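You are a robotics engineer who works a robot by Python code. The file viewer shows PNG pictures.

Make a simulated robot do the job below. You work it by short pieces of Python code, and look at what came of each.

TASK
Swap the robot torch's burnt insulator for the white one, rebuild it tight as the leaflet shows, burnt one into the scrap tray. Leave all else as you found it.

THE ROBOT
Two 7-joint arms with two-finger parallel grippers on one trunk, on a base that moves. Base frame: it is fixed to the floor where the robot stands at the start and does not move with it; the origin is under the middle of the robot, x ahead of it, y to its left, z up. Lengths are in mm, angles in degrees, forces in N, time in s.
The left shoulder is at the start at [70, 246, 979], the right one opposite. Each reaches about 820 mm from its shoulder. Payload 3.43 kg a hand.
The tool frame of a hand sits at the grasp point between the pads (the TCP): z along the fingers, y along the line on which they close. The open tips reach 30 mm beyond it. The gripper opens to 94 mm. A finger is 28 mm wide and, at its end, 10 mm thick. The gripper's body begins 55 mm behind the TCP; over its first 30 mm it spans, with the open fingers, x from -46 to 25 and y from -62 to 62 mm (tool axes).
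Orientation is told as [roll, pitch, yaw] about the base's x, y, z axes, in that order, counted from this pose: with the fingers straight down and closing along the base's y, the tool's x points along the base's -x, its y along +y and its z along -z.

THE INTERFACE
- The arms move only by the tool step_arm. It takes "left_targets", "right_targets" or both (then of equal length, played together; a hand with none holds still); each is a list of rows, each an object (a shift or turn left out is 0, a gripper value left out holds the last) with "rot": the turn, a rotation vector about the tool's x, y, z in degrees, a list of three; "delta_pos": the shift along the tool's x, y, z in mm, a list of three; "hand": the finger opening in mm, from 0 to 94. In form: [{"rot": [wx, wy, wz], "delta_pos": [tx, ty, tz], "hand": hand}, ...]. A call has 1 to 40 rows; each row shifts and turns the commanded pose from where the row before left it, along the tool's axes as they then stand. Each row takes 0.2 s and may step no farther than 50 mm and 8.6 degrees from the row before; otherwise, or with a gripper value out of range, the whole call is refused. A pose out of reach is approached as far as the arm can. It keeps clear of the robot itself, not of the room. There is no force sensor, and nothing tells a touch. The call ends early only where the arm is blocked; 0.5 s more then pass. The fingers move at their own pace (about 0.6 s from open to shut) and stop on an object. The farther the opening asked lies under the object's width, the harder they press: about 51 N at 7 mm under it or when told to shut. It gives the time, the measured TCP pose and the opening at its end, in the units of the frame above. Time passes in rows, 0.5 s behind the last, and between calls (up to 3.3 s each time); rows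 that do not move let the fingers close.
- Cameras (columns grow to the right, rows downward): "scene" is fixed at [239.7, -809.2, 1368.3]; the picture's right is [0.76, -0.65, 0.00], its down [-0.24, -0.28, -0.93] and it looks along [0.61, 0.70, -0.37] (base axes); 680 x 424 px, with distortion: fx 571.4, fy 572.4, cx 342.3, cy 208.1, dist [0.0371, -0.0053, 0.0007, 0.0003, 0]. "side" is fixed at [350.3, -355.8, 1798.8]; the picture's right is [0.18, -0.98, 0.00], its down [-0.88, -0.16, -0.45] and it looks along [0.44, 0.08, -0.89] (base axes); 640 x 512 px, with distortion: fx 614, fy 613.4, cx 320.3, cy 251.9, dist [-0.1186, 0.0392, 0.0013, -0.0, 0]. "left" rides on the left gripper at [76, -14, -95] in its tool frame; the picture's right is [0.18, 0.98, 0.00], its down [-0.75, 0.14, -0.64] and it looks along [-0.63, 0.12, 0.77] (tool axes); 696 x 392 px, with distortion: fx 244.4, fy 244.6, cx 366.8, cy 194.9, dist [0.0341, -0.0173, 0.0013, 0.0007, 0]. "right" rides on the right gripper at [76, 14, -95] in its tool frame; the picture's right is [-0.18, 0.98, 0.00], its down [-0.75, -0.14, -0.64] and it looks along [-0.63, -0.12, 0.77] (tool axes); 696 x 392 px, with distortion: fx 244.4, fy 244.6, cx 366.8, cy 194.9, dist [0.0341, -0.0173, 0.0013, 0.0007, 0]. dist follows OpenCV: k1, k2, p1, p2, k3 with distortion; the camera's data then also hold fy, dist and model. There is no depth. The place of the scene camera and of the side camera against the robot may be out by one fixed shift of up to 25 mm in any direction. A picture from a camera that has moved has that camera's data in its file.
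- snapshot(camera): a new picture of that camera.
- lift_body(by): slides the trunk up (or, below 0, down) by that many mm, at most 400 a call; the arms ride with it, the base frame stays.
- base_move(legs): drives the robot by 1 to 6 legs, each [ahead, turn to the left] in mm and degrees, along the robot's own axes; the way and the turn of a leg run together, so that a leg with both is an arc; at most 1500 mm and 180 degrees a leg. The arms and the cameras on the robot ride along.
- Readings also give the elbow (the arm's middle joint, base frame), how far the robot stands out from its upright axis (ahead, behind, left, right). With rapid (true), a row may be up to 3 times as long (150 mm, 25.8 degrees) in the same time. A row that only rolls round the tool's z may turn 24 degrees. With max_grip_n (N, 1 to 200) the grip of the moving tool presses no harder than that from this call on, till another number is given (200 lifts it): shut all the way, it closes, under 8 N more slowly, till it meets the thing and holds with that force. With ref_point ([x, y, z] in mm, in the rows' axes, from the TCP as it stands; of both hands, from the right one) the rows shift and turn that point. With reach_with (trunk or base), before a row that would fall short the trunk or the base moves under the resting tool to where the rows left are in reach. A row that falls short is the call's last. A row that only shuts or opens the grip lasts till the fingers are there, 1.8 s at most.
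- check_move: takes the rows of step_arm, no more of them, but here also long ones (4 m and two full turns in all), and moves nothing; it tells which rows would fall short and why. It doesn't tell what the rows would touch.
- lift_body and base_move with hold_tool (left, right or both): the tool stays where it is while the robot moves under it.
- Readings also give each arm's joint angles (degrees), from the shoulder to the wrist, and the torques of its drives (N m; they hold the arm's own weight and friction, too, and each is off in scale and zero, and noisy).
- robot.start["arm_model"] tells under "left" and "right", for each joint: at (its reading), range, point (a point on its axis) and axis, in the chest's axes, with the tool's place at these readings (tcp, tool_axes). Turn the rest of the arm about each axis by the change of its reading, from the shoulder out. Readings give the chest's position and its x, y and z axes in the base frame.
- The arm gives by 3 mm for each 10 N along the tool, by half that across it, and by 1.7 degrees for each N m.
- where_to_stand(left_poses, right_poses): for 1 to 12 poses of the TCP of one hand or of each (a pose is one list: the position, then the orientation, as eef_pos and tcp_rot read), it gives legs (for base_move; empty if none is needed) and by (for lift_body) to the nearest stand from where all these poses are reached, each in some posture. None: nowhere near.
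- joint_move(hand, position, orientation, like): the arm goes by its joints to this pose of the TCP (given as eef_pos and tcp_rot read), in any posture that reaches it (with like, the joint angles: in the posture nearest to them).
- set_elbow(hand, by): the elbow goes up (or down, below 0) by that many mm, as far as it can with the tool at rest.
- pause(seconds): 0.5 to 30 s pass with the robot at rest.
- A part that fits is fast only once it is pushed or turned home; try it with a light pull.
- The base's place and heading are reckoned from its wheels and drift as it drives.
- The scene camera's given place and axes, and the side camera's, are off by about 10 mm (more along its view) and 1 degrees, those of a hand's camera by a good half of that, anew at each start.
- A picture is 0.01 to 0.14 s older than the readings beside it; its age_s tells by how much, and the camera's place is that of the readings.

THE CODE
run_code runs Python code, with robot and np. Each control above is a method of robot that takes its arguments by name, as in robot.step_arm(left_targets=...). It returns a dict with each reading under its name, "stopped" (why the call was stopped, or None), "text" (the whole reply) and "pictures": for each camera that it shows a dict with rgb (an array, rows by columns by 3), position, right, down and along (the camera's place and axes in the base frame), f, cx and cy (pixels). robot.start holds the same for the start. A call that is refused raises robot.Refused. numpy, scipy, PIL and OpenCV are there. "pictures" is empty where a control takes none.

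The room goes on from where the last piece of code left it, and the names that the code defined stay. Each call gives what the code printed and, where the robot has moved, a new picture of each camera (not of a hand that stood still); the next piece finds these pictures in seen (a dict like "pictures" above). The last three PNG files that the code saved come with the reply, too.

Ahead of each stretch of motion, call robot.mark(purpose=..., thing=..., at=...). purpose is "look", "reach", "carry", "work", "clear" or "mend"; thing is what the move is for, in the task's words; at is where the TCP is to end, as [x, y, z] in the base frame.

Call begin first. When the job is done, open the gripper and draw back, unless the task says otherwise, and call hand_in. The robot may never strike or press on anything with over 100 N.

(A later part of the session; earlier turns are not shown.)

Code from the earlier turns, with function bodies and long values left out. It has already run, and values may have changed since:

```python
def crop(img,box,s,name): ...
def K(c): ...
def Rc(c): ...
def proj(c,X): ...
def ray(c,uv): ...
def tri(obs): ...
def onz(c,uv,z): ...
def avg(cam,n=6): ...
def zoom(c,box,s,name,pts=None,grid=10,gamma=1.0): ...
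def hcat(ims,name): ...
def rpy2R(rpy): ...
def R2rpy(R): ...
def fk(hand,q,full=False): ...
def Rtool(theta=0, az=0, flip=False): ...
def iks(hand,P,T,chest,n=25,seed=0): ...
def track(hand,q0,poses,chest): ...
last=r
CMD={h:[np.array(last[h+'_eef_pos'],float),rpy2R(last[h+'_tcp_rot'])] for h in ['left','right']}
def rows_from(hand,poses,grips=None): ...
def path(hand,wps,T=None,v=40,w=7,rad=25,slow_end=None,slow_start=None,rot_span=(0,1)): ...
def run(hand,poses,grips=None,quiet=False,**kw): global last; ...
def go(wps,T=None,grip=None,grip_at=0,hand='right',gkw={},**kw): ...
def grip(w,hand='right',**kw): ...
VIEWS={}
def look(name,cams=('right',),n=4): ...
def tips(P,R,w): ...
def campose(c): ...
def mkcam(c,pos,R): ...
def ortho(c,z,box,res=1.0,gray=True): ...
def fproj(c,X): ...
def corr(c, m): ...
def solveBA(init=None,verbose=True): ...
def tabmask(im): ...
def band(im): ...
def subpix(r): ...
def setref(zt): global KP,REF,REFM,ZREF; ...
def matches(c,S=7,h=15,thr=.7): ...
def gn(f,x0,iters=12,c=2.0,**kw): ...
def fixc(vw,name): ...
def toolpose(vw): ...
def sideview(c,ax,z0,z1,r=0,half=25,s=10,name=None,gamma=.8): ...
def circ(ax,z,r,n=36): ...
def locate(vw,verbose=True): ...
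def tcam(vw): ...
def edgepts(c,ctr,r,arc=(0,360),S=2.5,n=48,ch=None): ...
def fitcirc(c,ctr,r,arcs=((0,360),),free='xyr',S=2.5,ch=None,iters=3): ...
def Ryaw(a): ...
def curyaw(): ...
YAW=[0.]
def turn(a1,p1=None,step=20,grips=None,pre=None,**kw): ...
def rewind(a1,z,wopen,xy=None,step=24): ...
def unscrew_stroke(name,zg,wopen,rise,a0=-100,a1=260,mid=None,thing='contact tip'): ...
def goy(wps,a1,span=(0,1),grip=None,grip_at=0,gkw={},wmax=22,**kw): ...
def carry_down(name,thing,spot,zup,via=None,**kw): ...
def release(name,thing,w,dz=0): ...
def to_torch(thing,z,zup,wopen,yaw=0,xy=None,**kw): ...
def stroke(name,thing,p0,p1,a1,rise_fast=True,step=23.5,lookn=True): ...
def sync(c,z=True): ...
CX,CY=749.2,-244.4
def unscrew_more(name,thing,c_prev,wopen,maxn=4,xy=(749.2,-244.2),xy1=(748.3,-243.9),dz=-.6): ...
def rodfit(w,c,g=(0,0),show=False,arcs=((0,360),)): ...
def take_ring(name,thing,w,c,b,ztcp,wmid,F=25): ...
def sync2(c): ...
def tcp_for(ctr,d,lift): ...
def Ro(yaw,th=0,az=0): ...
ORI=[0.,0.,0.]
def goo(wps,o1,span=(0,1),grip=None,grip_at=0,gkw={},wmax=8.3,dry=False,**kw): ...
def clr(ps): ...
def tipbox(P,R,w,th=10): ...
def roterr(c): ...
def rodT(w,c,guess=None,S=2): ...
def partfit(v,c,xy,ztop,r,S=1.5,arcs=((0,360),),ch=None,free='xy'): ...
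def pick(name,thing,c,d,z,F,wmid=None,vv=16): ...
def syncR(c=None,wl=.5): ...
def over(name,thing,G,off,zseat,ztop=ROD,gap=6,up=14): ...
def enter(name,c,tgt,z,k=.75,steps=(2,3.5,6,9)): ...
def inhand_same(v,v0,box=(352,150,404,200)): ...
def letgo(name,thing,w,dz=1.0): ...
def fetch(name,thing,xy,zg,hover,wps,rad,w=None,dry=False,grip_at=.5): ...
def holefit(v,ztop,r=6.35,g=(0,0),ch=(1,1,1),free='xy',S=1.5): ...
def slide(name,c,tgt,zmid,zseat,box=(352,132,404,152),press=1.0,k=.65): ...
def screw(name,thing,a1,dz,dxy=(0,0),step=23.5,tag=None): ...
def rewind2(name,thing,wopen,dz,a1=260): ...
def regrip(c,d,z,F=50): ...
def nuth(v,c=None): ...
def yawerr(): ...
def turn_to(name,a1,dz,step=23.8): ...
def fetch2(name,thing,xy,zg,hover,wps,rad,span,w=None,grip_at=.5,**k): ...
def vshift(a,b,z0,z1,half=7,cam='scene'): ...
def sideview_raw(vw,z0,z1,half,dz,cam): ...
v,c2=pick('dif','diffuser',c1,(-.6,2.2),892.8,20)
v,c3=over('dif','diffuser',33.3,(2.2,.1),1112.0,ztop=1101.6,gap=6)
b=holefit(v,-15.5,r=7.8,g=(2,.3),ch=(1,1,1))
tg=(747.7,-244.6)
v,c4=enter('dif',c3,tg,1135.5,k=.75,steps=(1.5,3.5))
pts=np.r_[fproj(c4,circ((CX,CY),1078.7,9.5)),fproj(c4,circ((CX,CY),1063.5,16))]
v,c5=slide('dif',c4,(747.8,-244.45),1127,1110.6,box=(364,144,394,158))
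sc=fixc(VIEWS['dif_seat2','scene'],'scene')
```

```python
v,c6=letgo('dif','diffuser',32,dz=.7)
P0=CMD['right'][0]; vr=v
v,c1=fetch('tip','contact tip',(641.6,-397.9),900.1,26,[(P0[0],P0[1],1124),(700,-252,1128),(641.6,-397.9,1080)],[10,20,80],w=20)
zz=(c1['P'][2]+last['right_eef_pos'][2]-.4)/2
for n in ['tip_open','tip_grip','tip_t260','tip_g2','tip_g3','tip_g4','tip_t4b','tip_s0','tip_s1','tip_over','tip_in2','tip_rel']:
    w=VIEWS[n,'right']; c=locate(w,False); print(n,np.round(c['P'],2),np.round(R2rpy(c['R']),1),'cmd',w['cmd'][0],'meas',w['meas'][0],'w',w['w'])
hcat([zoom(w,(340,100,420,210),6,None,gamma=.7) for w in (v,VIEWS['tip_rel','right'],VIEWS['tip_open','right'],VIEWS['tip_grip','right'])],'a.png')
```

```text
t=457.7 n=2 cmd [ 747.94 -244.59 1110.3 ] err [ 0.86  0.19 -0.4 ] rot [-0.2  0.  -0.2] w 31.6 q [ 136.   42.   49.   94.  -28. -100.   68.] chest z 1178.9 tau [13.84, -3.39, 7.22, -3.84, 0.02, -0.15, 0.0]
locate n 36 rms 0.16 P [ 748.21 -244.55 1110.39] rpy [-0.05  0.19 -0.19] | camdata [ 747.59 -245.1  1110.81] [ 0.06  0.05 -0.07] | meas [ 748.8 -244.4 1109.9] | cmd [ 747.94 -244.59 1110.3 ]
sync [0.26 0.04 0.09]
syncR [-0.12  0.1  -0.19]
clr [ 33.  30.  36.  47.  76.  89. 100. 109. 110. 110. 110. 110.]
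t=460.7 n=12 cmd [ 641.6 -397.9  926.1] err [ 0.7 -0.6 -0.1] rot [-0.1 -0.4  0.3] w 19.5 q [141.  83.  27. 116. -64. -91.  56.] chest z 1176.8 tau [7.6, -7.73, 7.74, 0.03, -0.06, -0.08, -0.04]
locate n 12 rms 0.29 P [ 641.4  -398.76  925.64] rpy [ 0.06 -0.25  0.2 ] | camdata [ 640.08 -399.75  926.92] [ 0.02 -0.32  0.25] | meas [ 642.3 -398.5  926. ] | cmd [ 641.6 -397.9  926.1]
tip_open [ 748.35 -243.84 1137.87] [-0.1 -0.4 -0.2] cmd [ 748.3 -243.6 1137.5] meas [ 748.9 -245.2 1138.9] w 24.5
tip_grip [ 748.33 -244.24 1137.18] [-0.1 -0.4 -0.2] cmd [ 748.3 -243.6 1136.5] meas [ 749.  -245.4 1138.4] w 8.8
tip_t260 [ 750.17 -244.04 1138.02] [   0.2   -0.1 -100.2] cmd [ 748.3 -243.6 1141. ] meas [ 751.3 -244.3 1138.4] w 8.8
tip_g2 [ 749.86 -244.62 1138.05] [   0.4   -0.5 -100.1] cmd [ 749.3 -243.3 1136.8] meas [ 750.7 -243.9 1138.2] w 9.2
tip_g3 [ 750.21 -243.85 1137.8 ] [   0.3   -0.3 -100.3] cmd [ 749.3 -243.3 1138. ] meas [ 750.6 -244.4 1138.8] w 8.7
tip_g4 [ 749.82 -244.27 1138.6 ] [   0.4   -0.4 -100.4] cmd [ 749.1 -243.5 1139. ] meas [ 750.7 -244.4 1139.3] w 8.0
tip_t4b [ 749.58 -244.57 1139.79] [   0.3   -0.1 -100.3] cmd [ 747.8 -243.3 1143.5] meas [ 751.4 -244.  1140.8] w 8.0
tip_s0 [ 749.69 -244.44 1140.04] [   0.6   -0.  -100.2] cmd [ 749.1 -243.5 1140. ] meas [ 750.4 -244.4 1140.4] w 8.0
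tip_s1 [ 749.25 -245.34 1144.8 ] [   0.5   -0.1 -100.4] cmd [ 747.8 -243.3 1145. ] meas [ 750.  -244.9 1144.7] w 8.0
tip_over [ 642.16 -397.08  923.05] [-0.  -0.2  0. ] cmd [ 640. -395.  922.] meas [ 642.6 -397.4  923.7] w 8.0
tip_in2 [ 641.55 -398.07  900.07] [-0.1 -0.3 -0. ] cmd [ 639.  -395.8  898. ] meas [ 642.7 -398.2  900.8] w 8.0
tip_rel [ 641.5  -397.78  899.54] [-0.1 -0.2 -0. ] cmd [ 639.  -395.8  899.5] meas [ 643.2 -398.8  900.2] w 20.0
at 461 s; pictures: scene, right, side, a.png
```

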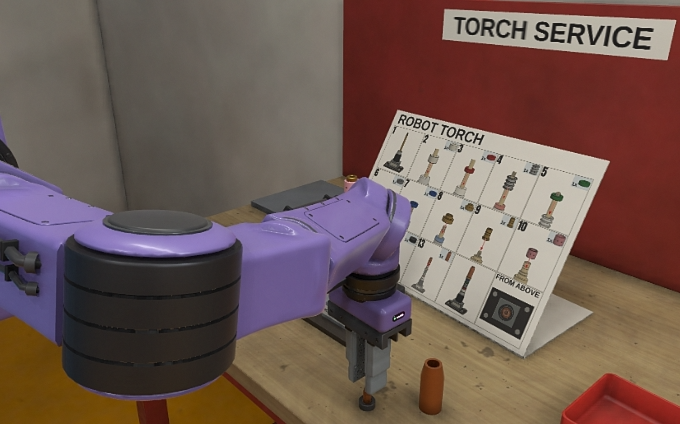

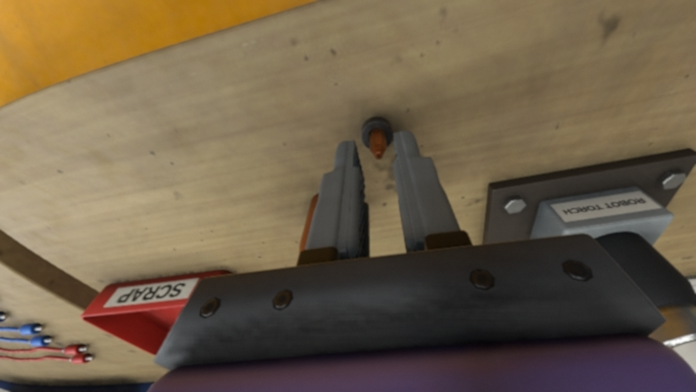

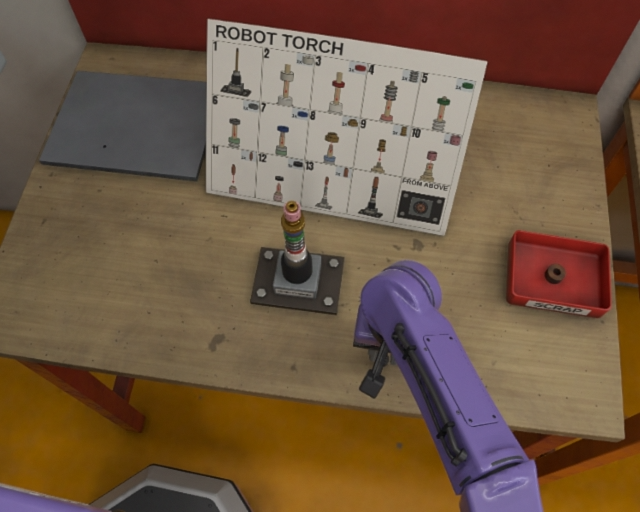

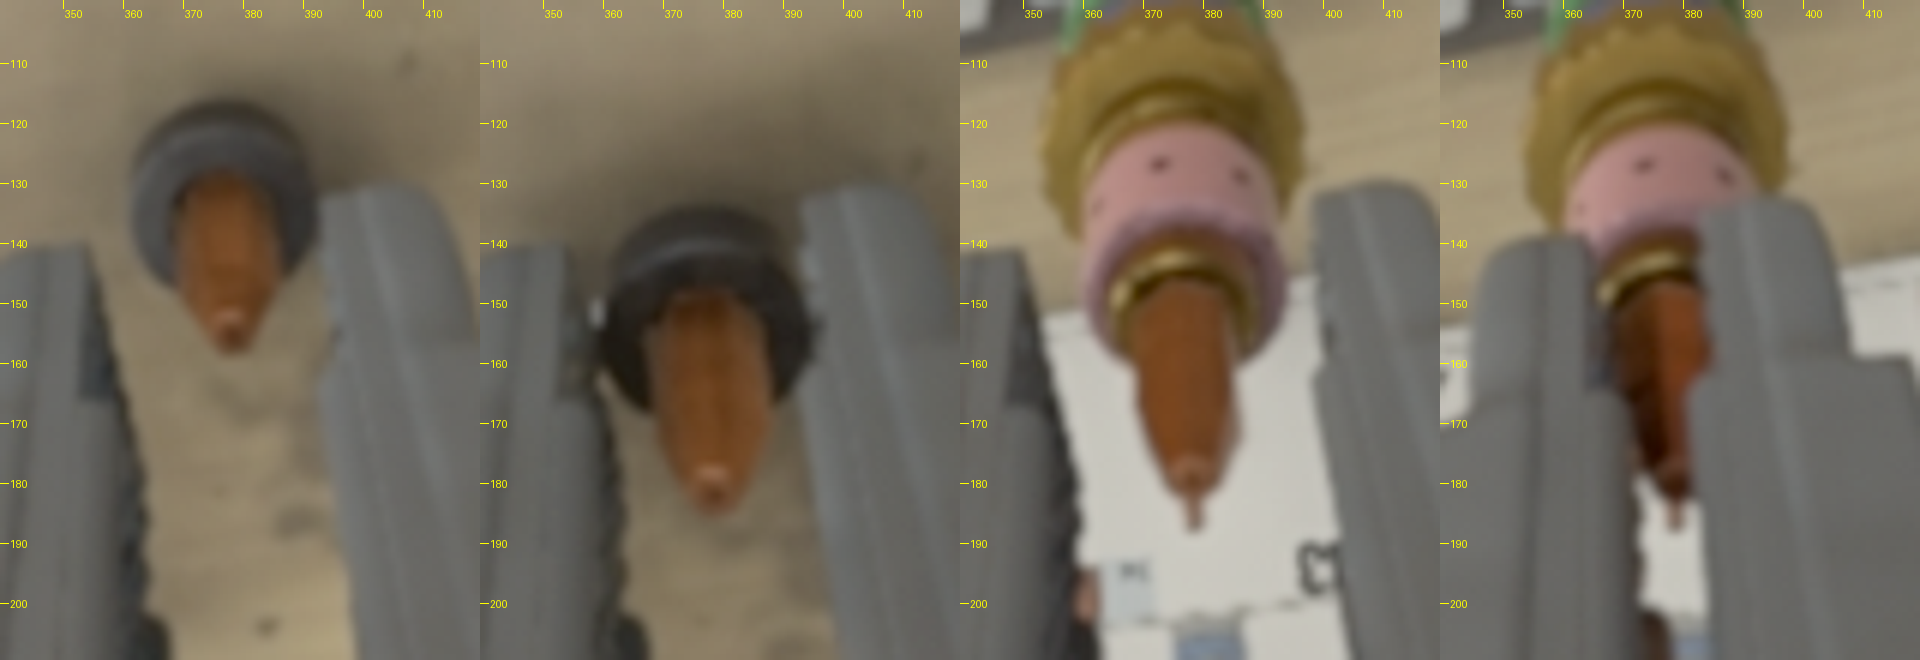

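```python
t=tcam(v); wr=VIEWS['tip_rel','right']; tr=tcam(wr)
for ztop in (891,891.8,892.6):
    print(ztop,onz(t,(377.7,155.5),ztop-zz),c1['P'][:2]+onz(t,(377.7,155.5),ztop-zz)[:2],onz(tr,(378.3,181.2),ztop-899.7))
b=holefit(v,868.9-zz,r=10.5,ch=(1,1,-1)); print(b[:2])
hcat([zoom(v,(350,105,410,170),14,None,gamma=.7,pts=np.r_[b[2],fproj(t,circ((0,.9),891.8-zz,2.2,12))]),zoom(wr,(350,128,410,193),14,None,gamma=.7)],'a.png')
```

```text
891 [  1.23   0.24 -34.62] [ 642.63 -398.52] [ 1.01 -0.34 -8.7 ]
891.8 [  0.75   0.29 -33.82] [ 642.15 -398.48] [ 0.42 -0.28 -7.9 ]
892.6 [  0.28   0.33 -33.02] [ 641.68 -398.43] [-0.18 -0.21 -7.1 ]
(array([  0.57,   0.7 , -56.72,  10.5 ]), 0.2254037545561438)
at 461 s; pictures: a.png
```

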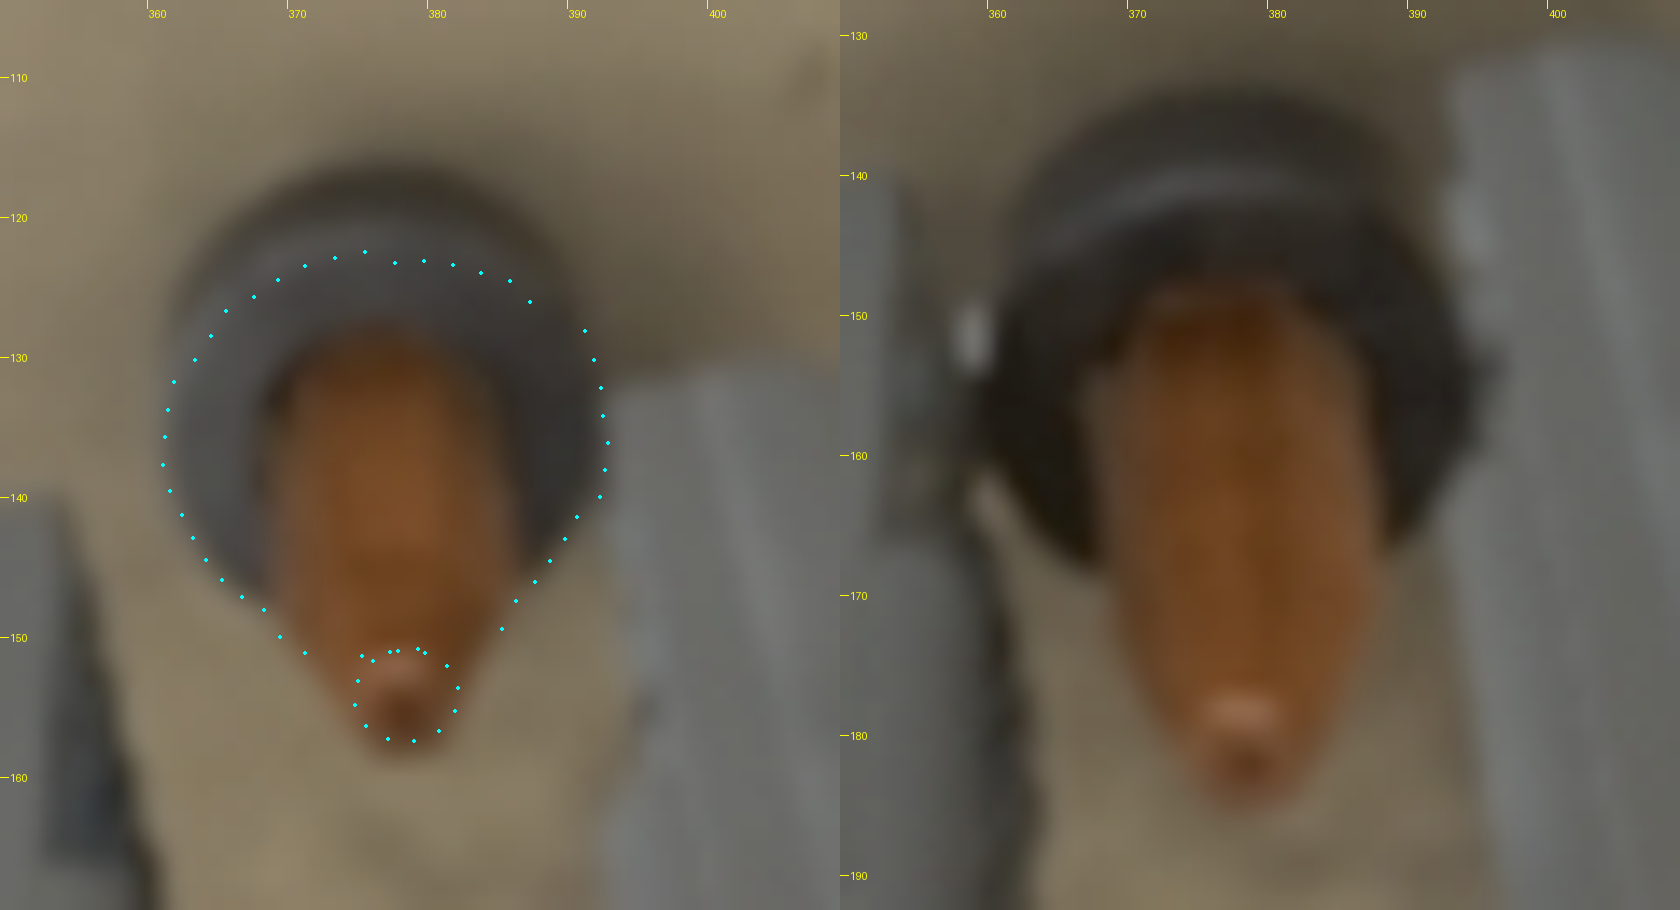

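```python
c1['P'][2]=zz
v,c2=pick('tip','contact tip',c1,(.4,.4),900.4,50)
look('tip_grip2',('scene',),n=8)
w2=VIEWS['tip_in2','right']
hcat([zoom(v,(350,125,410,195),11,None,gamma=.6),zoom(w2,(350,125,410,195),11,None,gamma=.6),sideview(fixc(VIEWS['tip_grip2','scene'],'scene'),np.array([641.6,-397.9]),850,914,r=0,half=20,s=12)],'a.png')
```

```text
sync [-0.2  -0.86 -0.48]
t=462.2 n=5 cmd [ 641.8  -398.36  900.4 ] err [ 1.   -0.74  1.1 ] rot [-0.1 -0.4  0.3] w 8.1 q [137.  81.  26. 115. -67. -84.  54.] chest z 1176.8 tau [8.06, -8.13, 7.86, 0.07, 0.03, -0.16, 0.01]
locate n 7 rms 0.19 P [ 641.96 -399.    900.11] rpy [ 0.09 -0.34  0.15] | camdata [ 641.83 -398.91  900.52] [ 0.19 -0.35  0.21] | meas [ 642.8 -399.1  901.5] | cmd [ 641.8  -398.36  900.4 ]
at 462 s; pictures: scene, right, side, a.png
```

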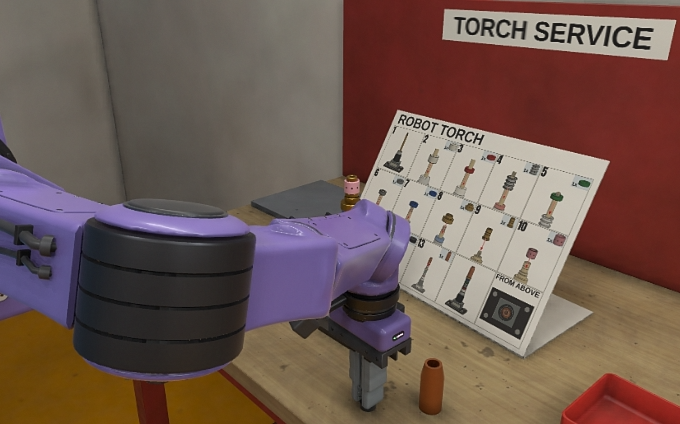

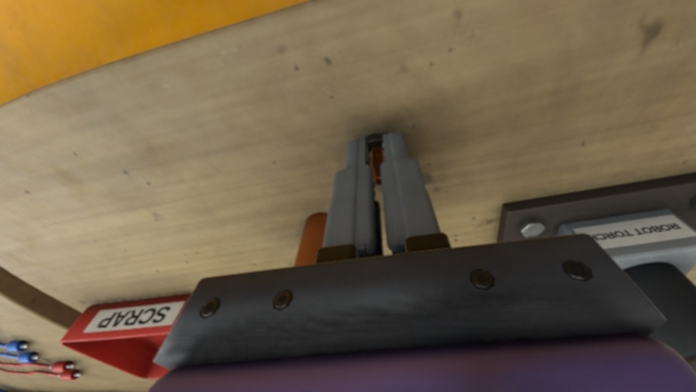

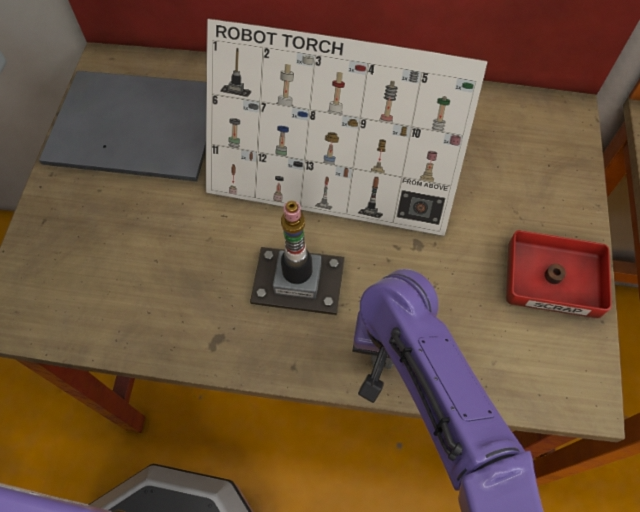

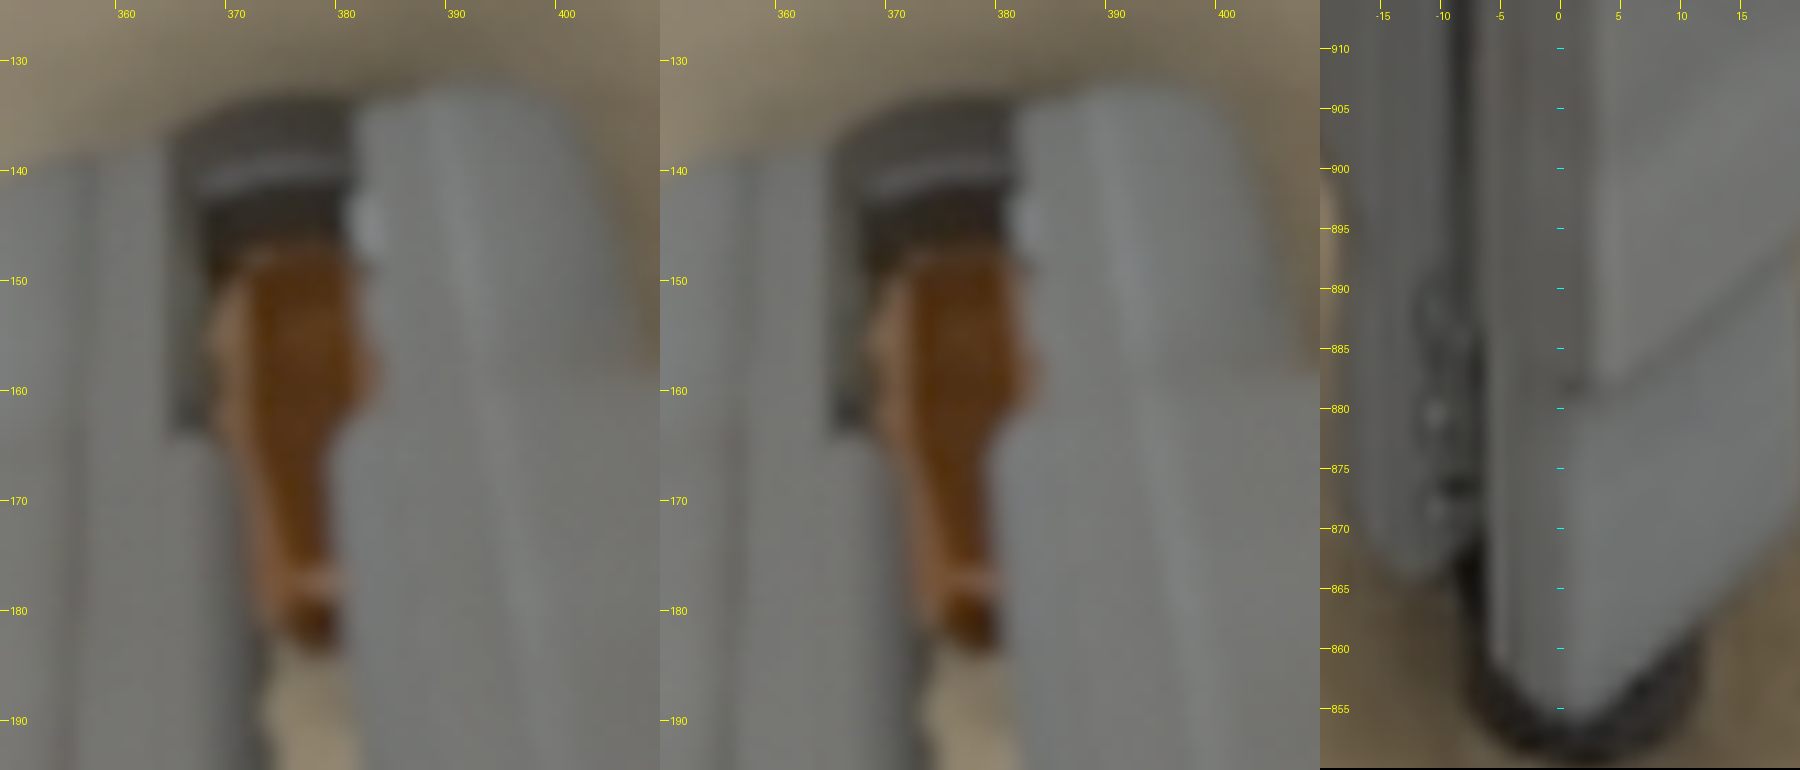

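```python
sync(c2); syncR(c2); ORI[:]=[0,0,0]; YAW[0]=0
P0=CMD['right'][0]; z=1148.5; tg=(749.65,-244.5)
wps=[(P0[0],P0[1],z+8),(tg[0],tg[1],z+14),(tg[0],tg[1],z)]
kw=dict(span=(.07,.95),rad=[90,14],v=45,slow_start=(14,8),slow_end=(8,8))
ps=goo(wps,(260,0,0),dry=True,wmax=8.4,**kw); print(len(ps),clr(ps)); assert clr(ps).min()>19
robot.mark(purpose='carry',thing='contact tip',at=[tg[0],tg[1],1141.])
goo(wps,(260,0,0),wmax=8.4,**kw)
v=look('tip_over2',('right','scene','side'),n=8); c3=locate(v); t=tcam(v); print(roterr(c3))
pts=np.r_[fproj(c3,circ((749.9,-245.2),1101.6,3.3)),fproj(c3,circ((749.9,-245.2),1101.6,7.3))]
sc=fixc(VIEWS['tip_over2','scene'],'scene')
hcat([zoom(v,(350,110,410,195),9,None,pts=pts,gamma=.7),zoom(VIEWS['tip_s1','right'],(350,110,410,195),9,None,gamma=.7),sideview(sc,np.array([CX,CY]),1085,1140,r=0,half=20,s=14)],'a.png')
```

```text
sync [ 0.16 -0.63 -0.29]
syncR [-0.01 -0.37  0.22]
36 [111. 111. 111. 112. 116. 123. 131. 140. 142. 142. 138. 129. 123. 120. 120. 123. 128. 136. 144. 140. 131. 122. 113. 104.  96.  88.  81.  75.  71.  67.  64.
  57.  53.  53.  52.  47.]
t=470.0 n=36 cmd [ 749.65 -244.5  1148.5 ] err [ 1.75  1.   -0.5 ] rot [ 0.04  0.2  -0.3 ] w 8.1 q [ 116.   47.   81.   89.  -28. -126. -173.] chest z 1177.0 tau [13.77, -2.33, 8.18, -2.0, -0.06, -0.04, -0.04]
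locate n 15 rms 0.08 P [ 751.07 -243.36 1148.55] rpy [  -0.13   -0.14 -100.21] | camdata [ 752.54 -243.87 1147.69] [   0.     -0.07 -100.13] | meas [ 751.4 -243.5 1148. ] | cmd [ 749.65 -244.5  1148.5 ]
[-0.11  0.16 -0.21]
at 470 s; pictures: scene, right, side, a.png
```

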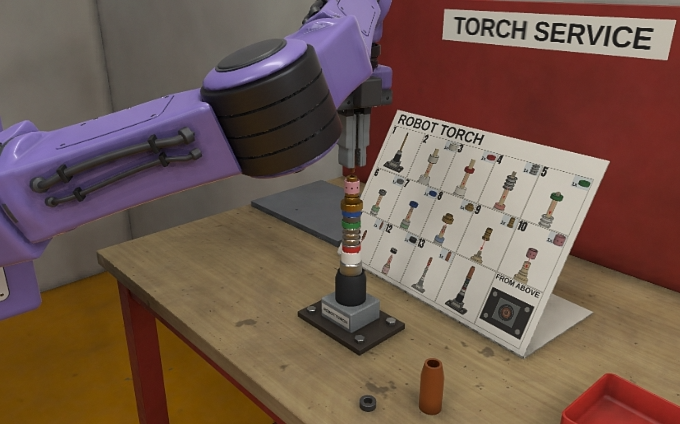

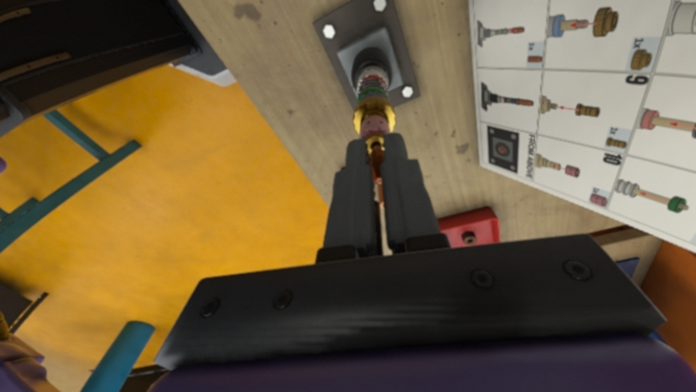

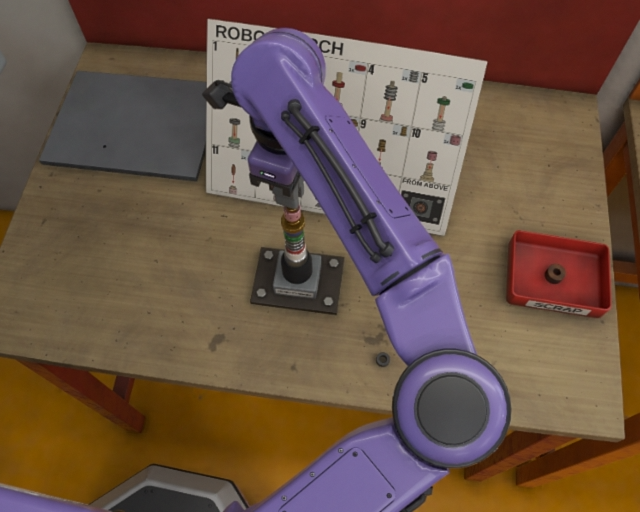

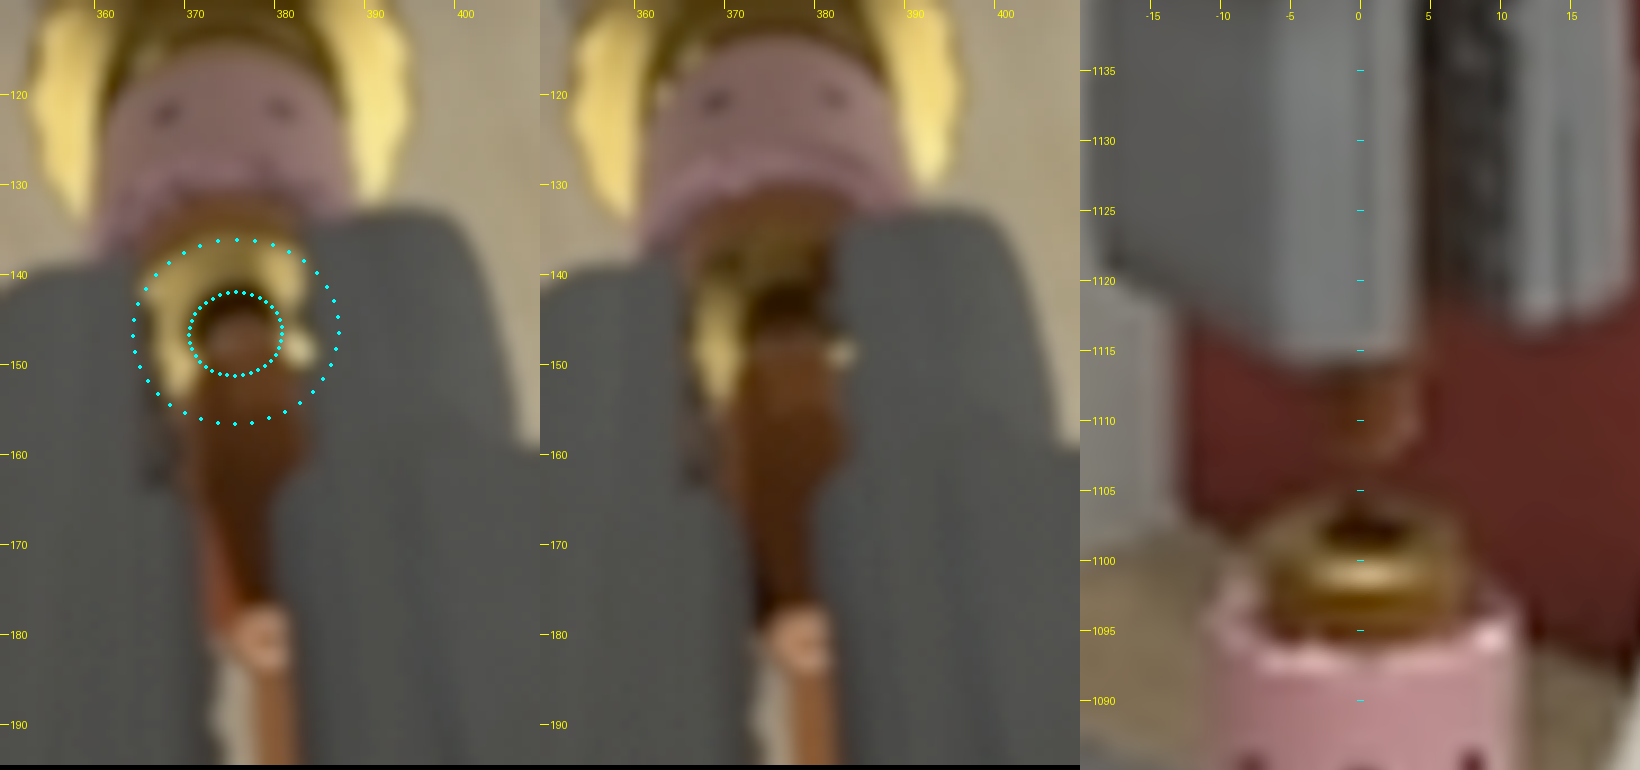

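```python
X=onz(t,(376.4,144.2),-40.65); dcam=t['position'][:2]/np.linalg.norm(t['position'][:2]); S0=X[:2]-3.0*dcam; print(X,S0,'->',np.array([749.9,-245.2])-S0)
X2=onz(t,(378.7,180.5),-8.4); print('apex',X2)
tg=(749.62,-244.75)
v,c4=enter('tip',c3,tg,1143.8,k=.75,steps=(1.5,3))
look('tip_in2',('scene',),n=10); t=tcam(v)
pts=np.r_[fproj(c4,circ((749.9,-245.2),1101.6,3.3)),fproj(t,circ(S0,-40.65,3.0,18))]
sc=fixc(VIEWS['tip_in2','scene'],'scene')
hcat([zoom(v,(355,125,400,170),14,None,pts=pts,gamma=.7),zoom(v,(355,125,400,170),14,None,gamma=.7),sideview(sc,np.array([CX,CY]),1085,1130,r=0,half=20,s=14)],'a.png')
```

```text
[  0.88   2.99 -40.65] [0.06 0.11] -> [ 749.84 -245.31]
apex [-0.11 -0.37 -8.4 ]
sync [1.42 1.14 0.05]
t=471.0 n=3 cmd [ 749.98 -244.4  1143.8 ] err [ 0.62 -0.5   1.5 ] rot [ 0.04  0.2  -0.3 ] w 8.1 q [ 114.   48.   83.   90.  -29. -127. -172.] chest z 1178.0 tau [13.75, -1.16, 8.27, -1.36, -0.06, -0.04, -0.01]
locate n 15 rms 0.09 P [ 749.04 -245.56 1144.41] rpy [  -0.01   -0.07 -100.28] | camdata [ 749.61 -246.33 1143.57] [   0.03   -0.06 -100.19] | meas [ 750.6 -244.9 1145.3] | cmd [ 749.98 -244.4  1143.8 ]
off [-0.58 -0.81]
at 471 s; pictures: scene, right, side, a.png
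```

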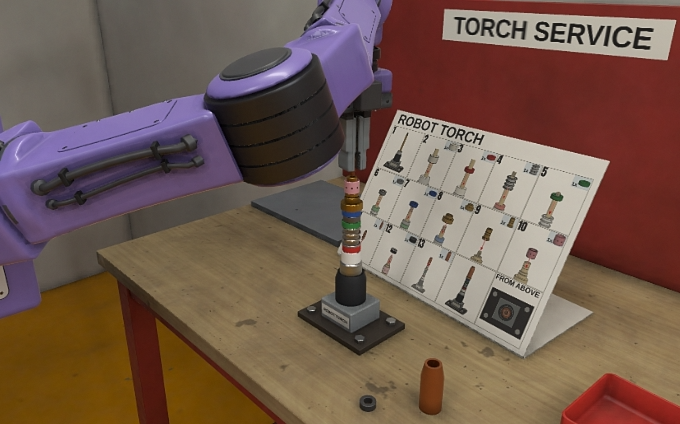

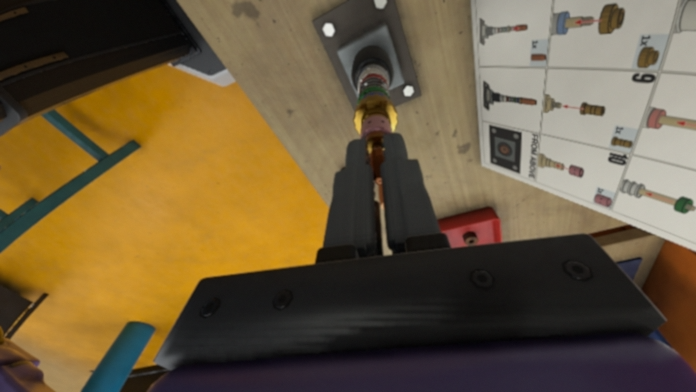

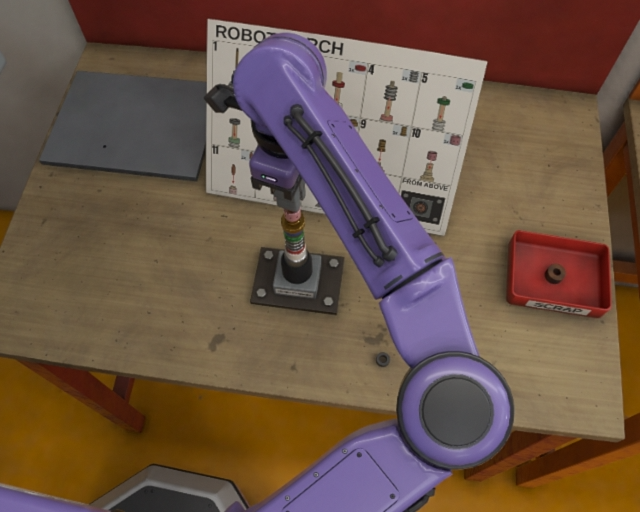

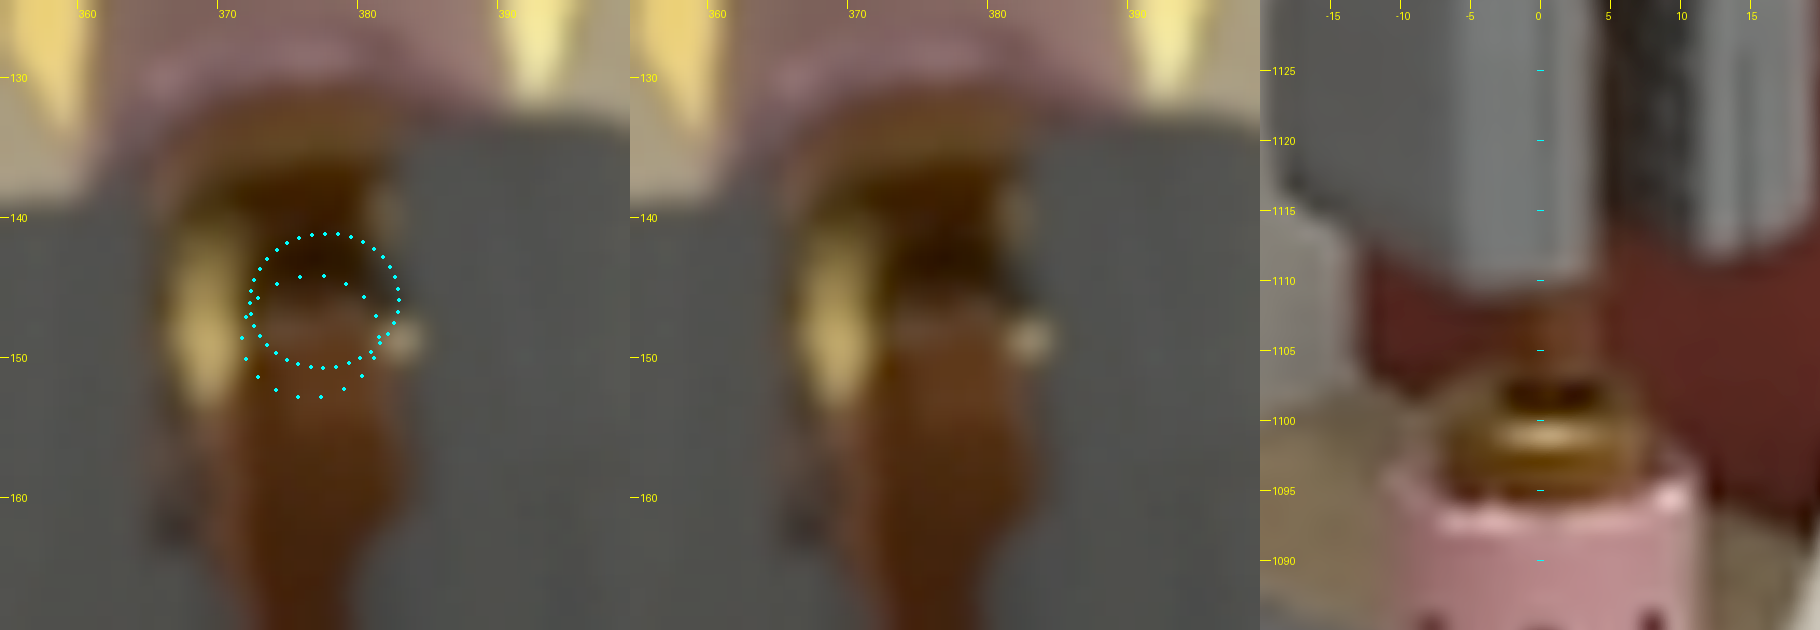

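```python
sync(c4); P0=CMD['right'][0].copy(); p=P0[:2]+[.45,.4]; R=CMD['right'][1]
run('right',[(np.r_[p,zz],R) for zz in (1143.6,1142.6,1141.3,1140,1138.3)])
v=look('tip_touch',('right','scene'),n=8); c5=locate(v); t=tcam(v); print(roterr(c5),'lag',c5['P'][2]-1138.3)
sc=fixc(VIEWS['tip_touch','scene'],'scene')
hcat([zoom(v,(355,120,400,190),9,None,gamma=.7),zoom(VIEWS['tip_s0','right'],(355,120,400,190),9,None,gamma=.7),sideview(sc,np.array([CX,CY]),1085,1130,r=0,half=20,s=14)],'a.png')
```

```text
sync [-0.95 -1.15  0.61]
t=472.4 n=5 cmd [ 749.49 -245.16 1138.3 ] err [0.71 1.66 1.8 ] rot [ 0.02  0.1  -0.3 ] w 8.1 q [ 114.   49.   83.   91.  -30. -126. -173.] chest z 1178.1 tau [11.96, -0.43, 6.32, -1.8, -0.16, -0.47, -0.06]
locate n 15 rms 0.11 P [ 749.73 -244.62 1140.4 ] rpy [   0.     -0.03 -100.26] | camdata [ 750.46 -245.44 1141.06] [   0.04   -0.06 -100.17] | meas [ 750.2 -243.5 1140.1] | cmd [ 749.49 -245.16 1138.3 ]
[-0.03  0.   -0.26] lag 2.1044990385307756
at 472 s; pictures: scene, right, side, a.png
```

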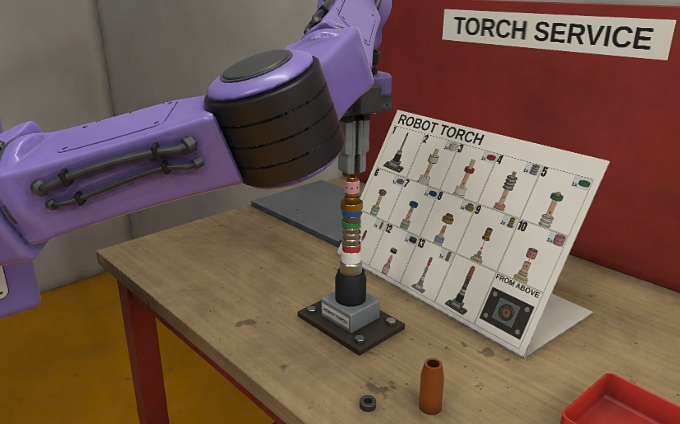

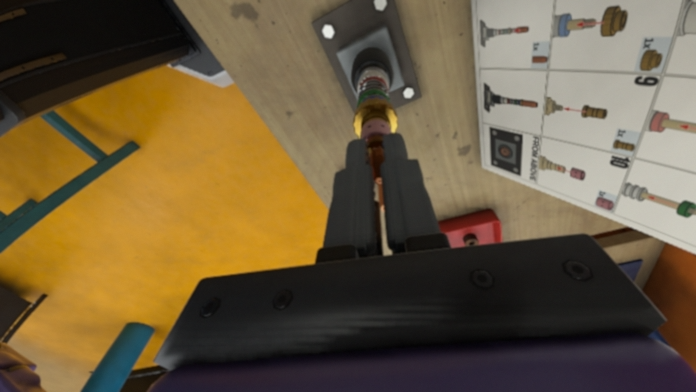

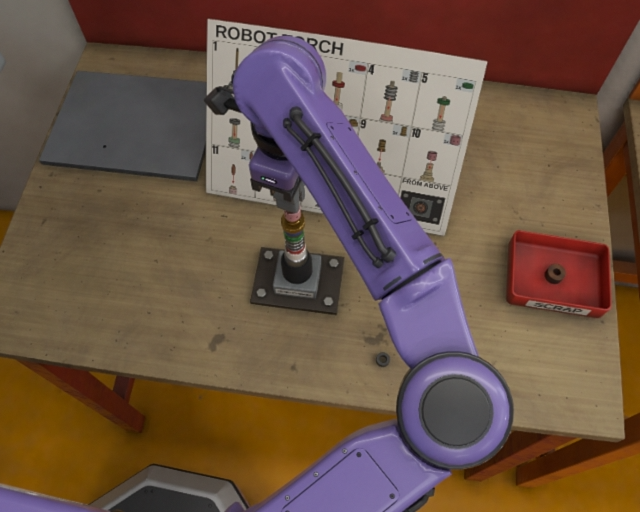

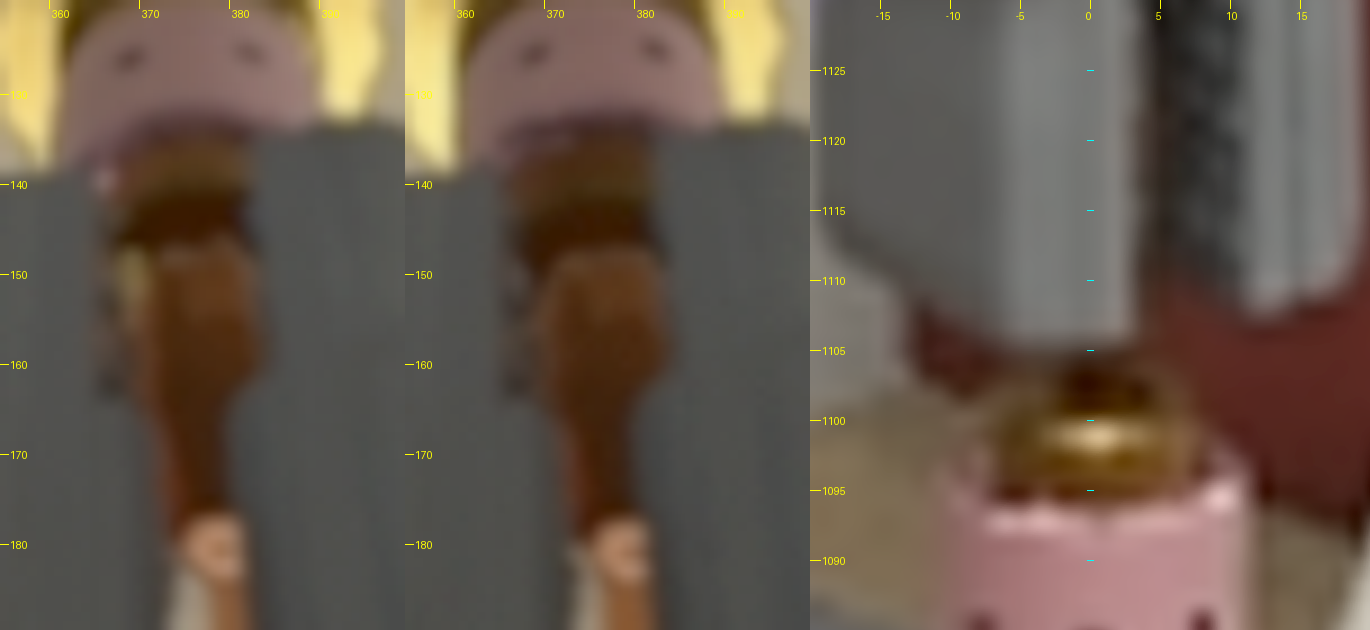

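```python
v,c6=screw('tip','contact tip',-100,-1.3)
look('tip_on0',('scene',),n=8)
sc=fixc(VIEWS['tip_on0','scene'],'scene')
hcat([zoom(v,(355,120,400,190),9,None,gamma=.7),zoom(VIEWS['tip_touch','right'],(355,120,400,190),9,None,gamma=.7),sideview(sc,np.array([CX,CY]),1085,1130,r=0,half=20,s=14)],'a.png')
```

```text
t=476.3 n=16 cmd [ 749.49 -245.16 1137.  ] err [1.41 1.46 2.6 ] rot [ 0.08 -0.12  0.3 ] w 8.1 q [158.   1.   1.  91.  21. -79. 124.] chest z 1176.4 tau [9.15, 0.02, -0.99, -5.13, -0.07, -0.13, 0.01]
locate n 15 rms 0.1 P [ 750.64 -244.87 1139.4 ] rpy [  0.08   0.07 -99.37] | camdata [ 751.65 -245.58 1139.04] [  0.29  -0.01 -99.63] | meas [ 750.9 -243.7 1139.6] | cmd [ 749.49 -245.16 1137.  ]
turned -360.0 lag 2.4048973058145293 roterr [ 0.06 -0.09  0.63]
at 476 s; pictures: scene, side, a.png
```

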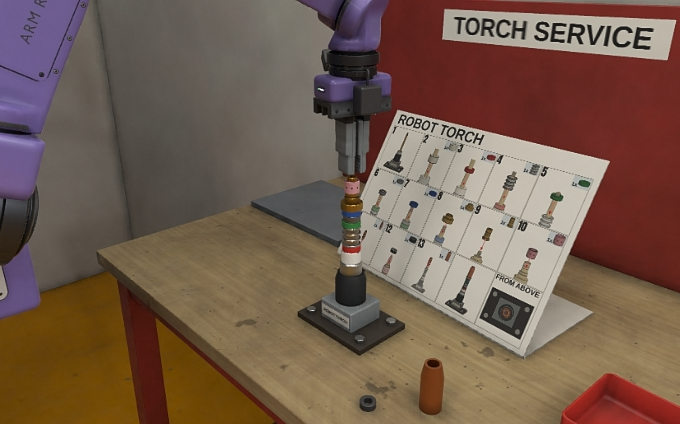

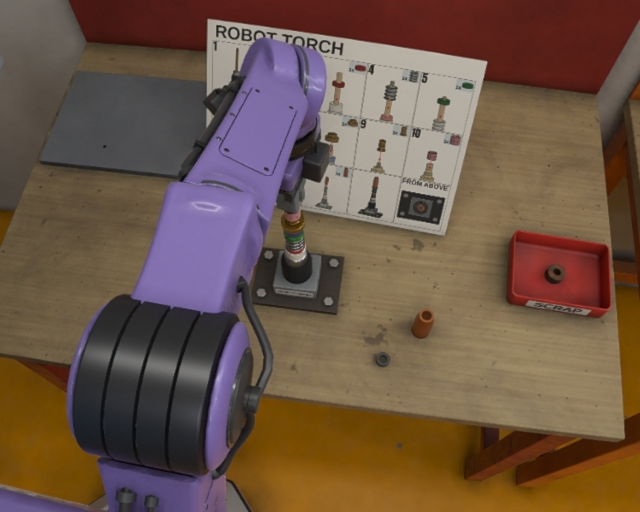

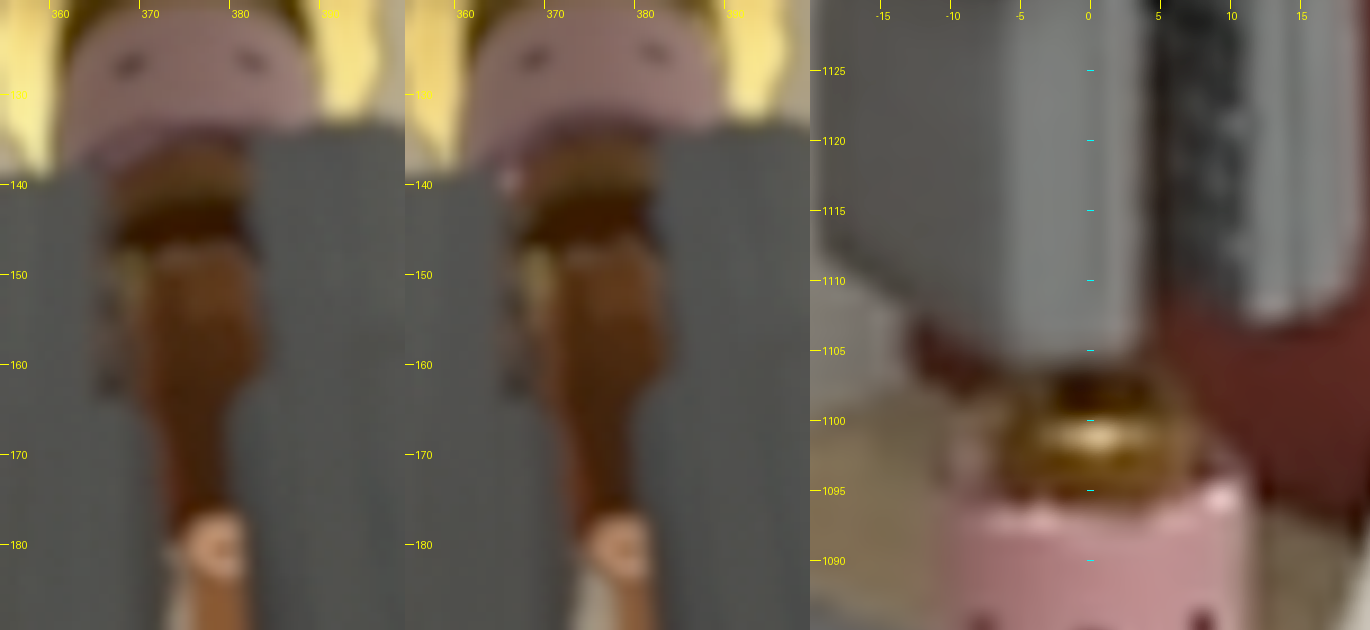

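```python
v,c7=rewind2('tip','contact tip',20,2.2,a1=260)
t=tcam(v); print(roterr(c7))
pts=np.r_[fproj(c7,circ((749.9,-245.2),1101.6,7.3)),fproj(c7,circ((749.9,-245.2),1131,2.2,12))]
hcat([zoom(v,(350,120,410,195),10,None,gamma=.7,pts=pts),zoom(VIEWS['tip_rw1','right'],(350,120,410,195),10,None,gamma=.7)],'a.png')
```

```text
t=480.5 n=18 cmd [ 749.49 -245.16 1139.2 ] err [ 0.61 -0.04 -1.3 ] rot [-0.12 -0.08 -0.1 ] w 20.1 q [ 113.   49.   84.   91.  -30. -126. -173.] chest z 1176.6 tau [13.66, -1.51, 8.39, -1.66, 0.06, -0.19, -0.03]
locate n 13 rms 0.09 P [ 750.02 -245.48 1138.19] rpy [   0.07    0.04 -100.42] | camdata [ 750.9  -245.51 1138.4 ] [   0.12    0.05 -100.1 ] | meas [ 750.1 -245.2 1137.9] | cmd [ 749.49 -245.16 1139.2 ]
[ 0.03 -0.07 -0.42]
at 480 s; pictures: scene, right, side, a.png
```

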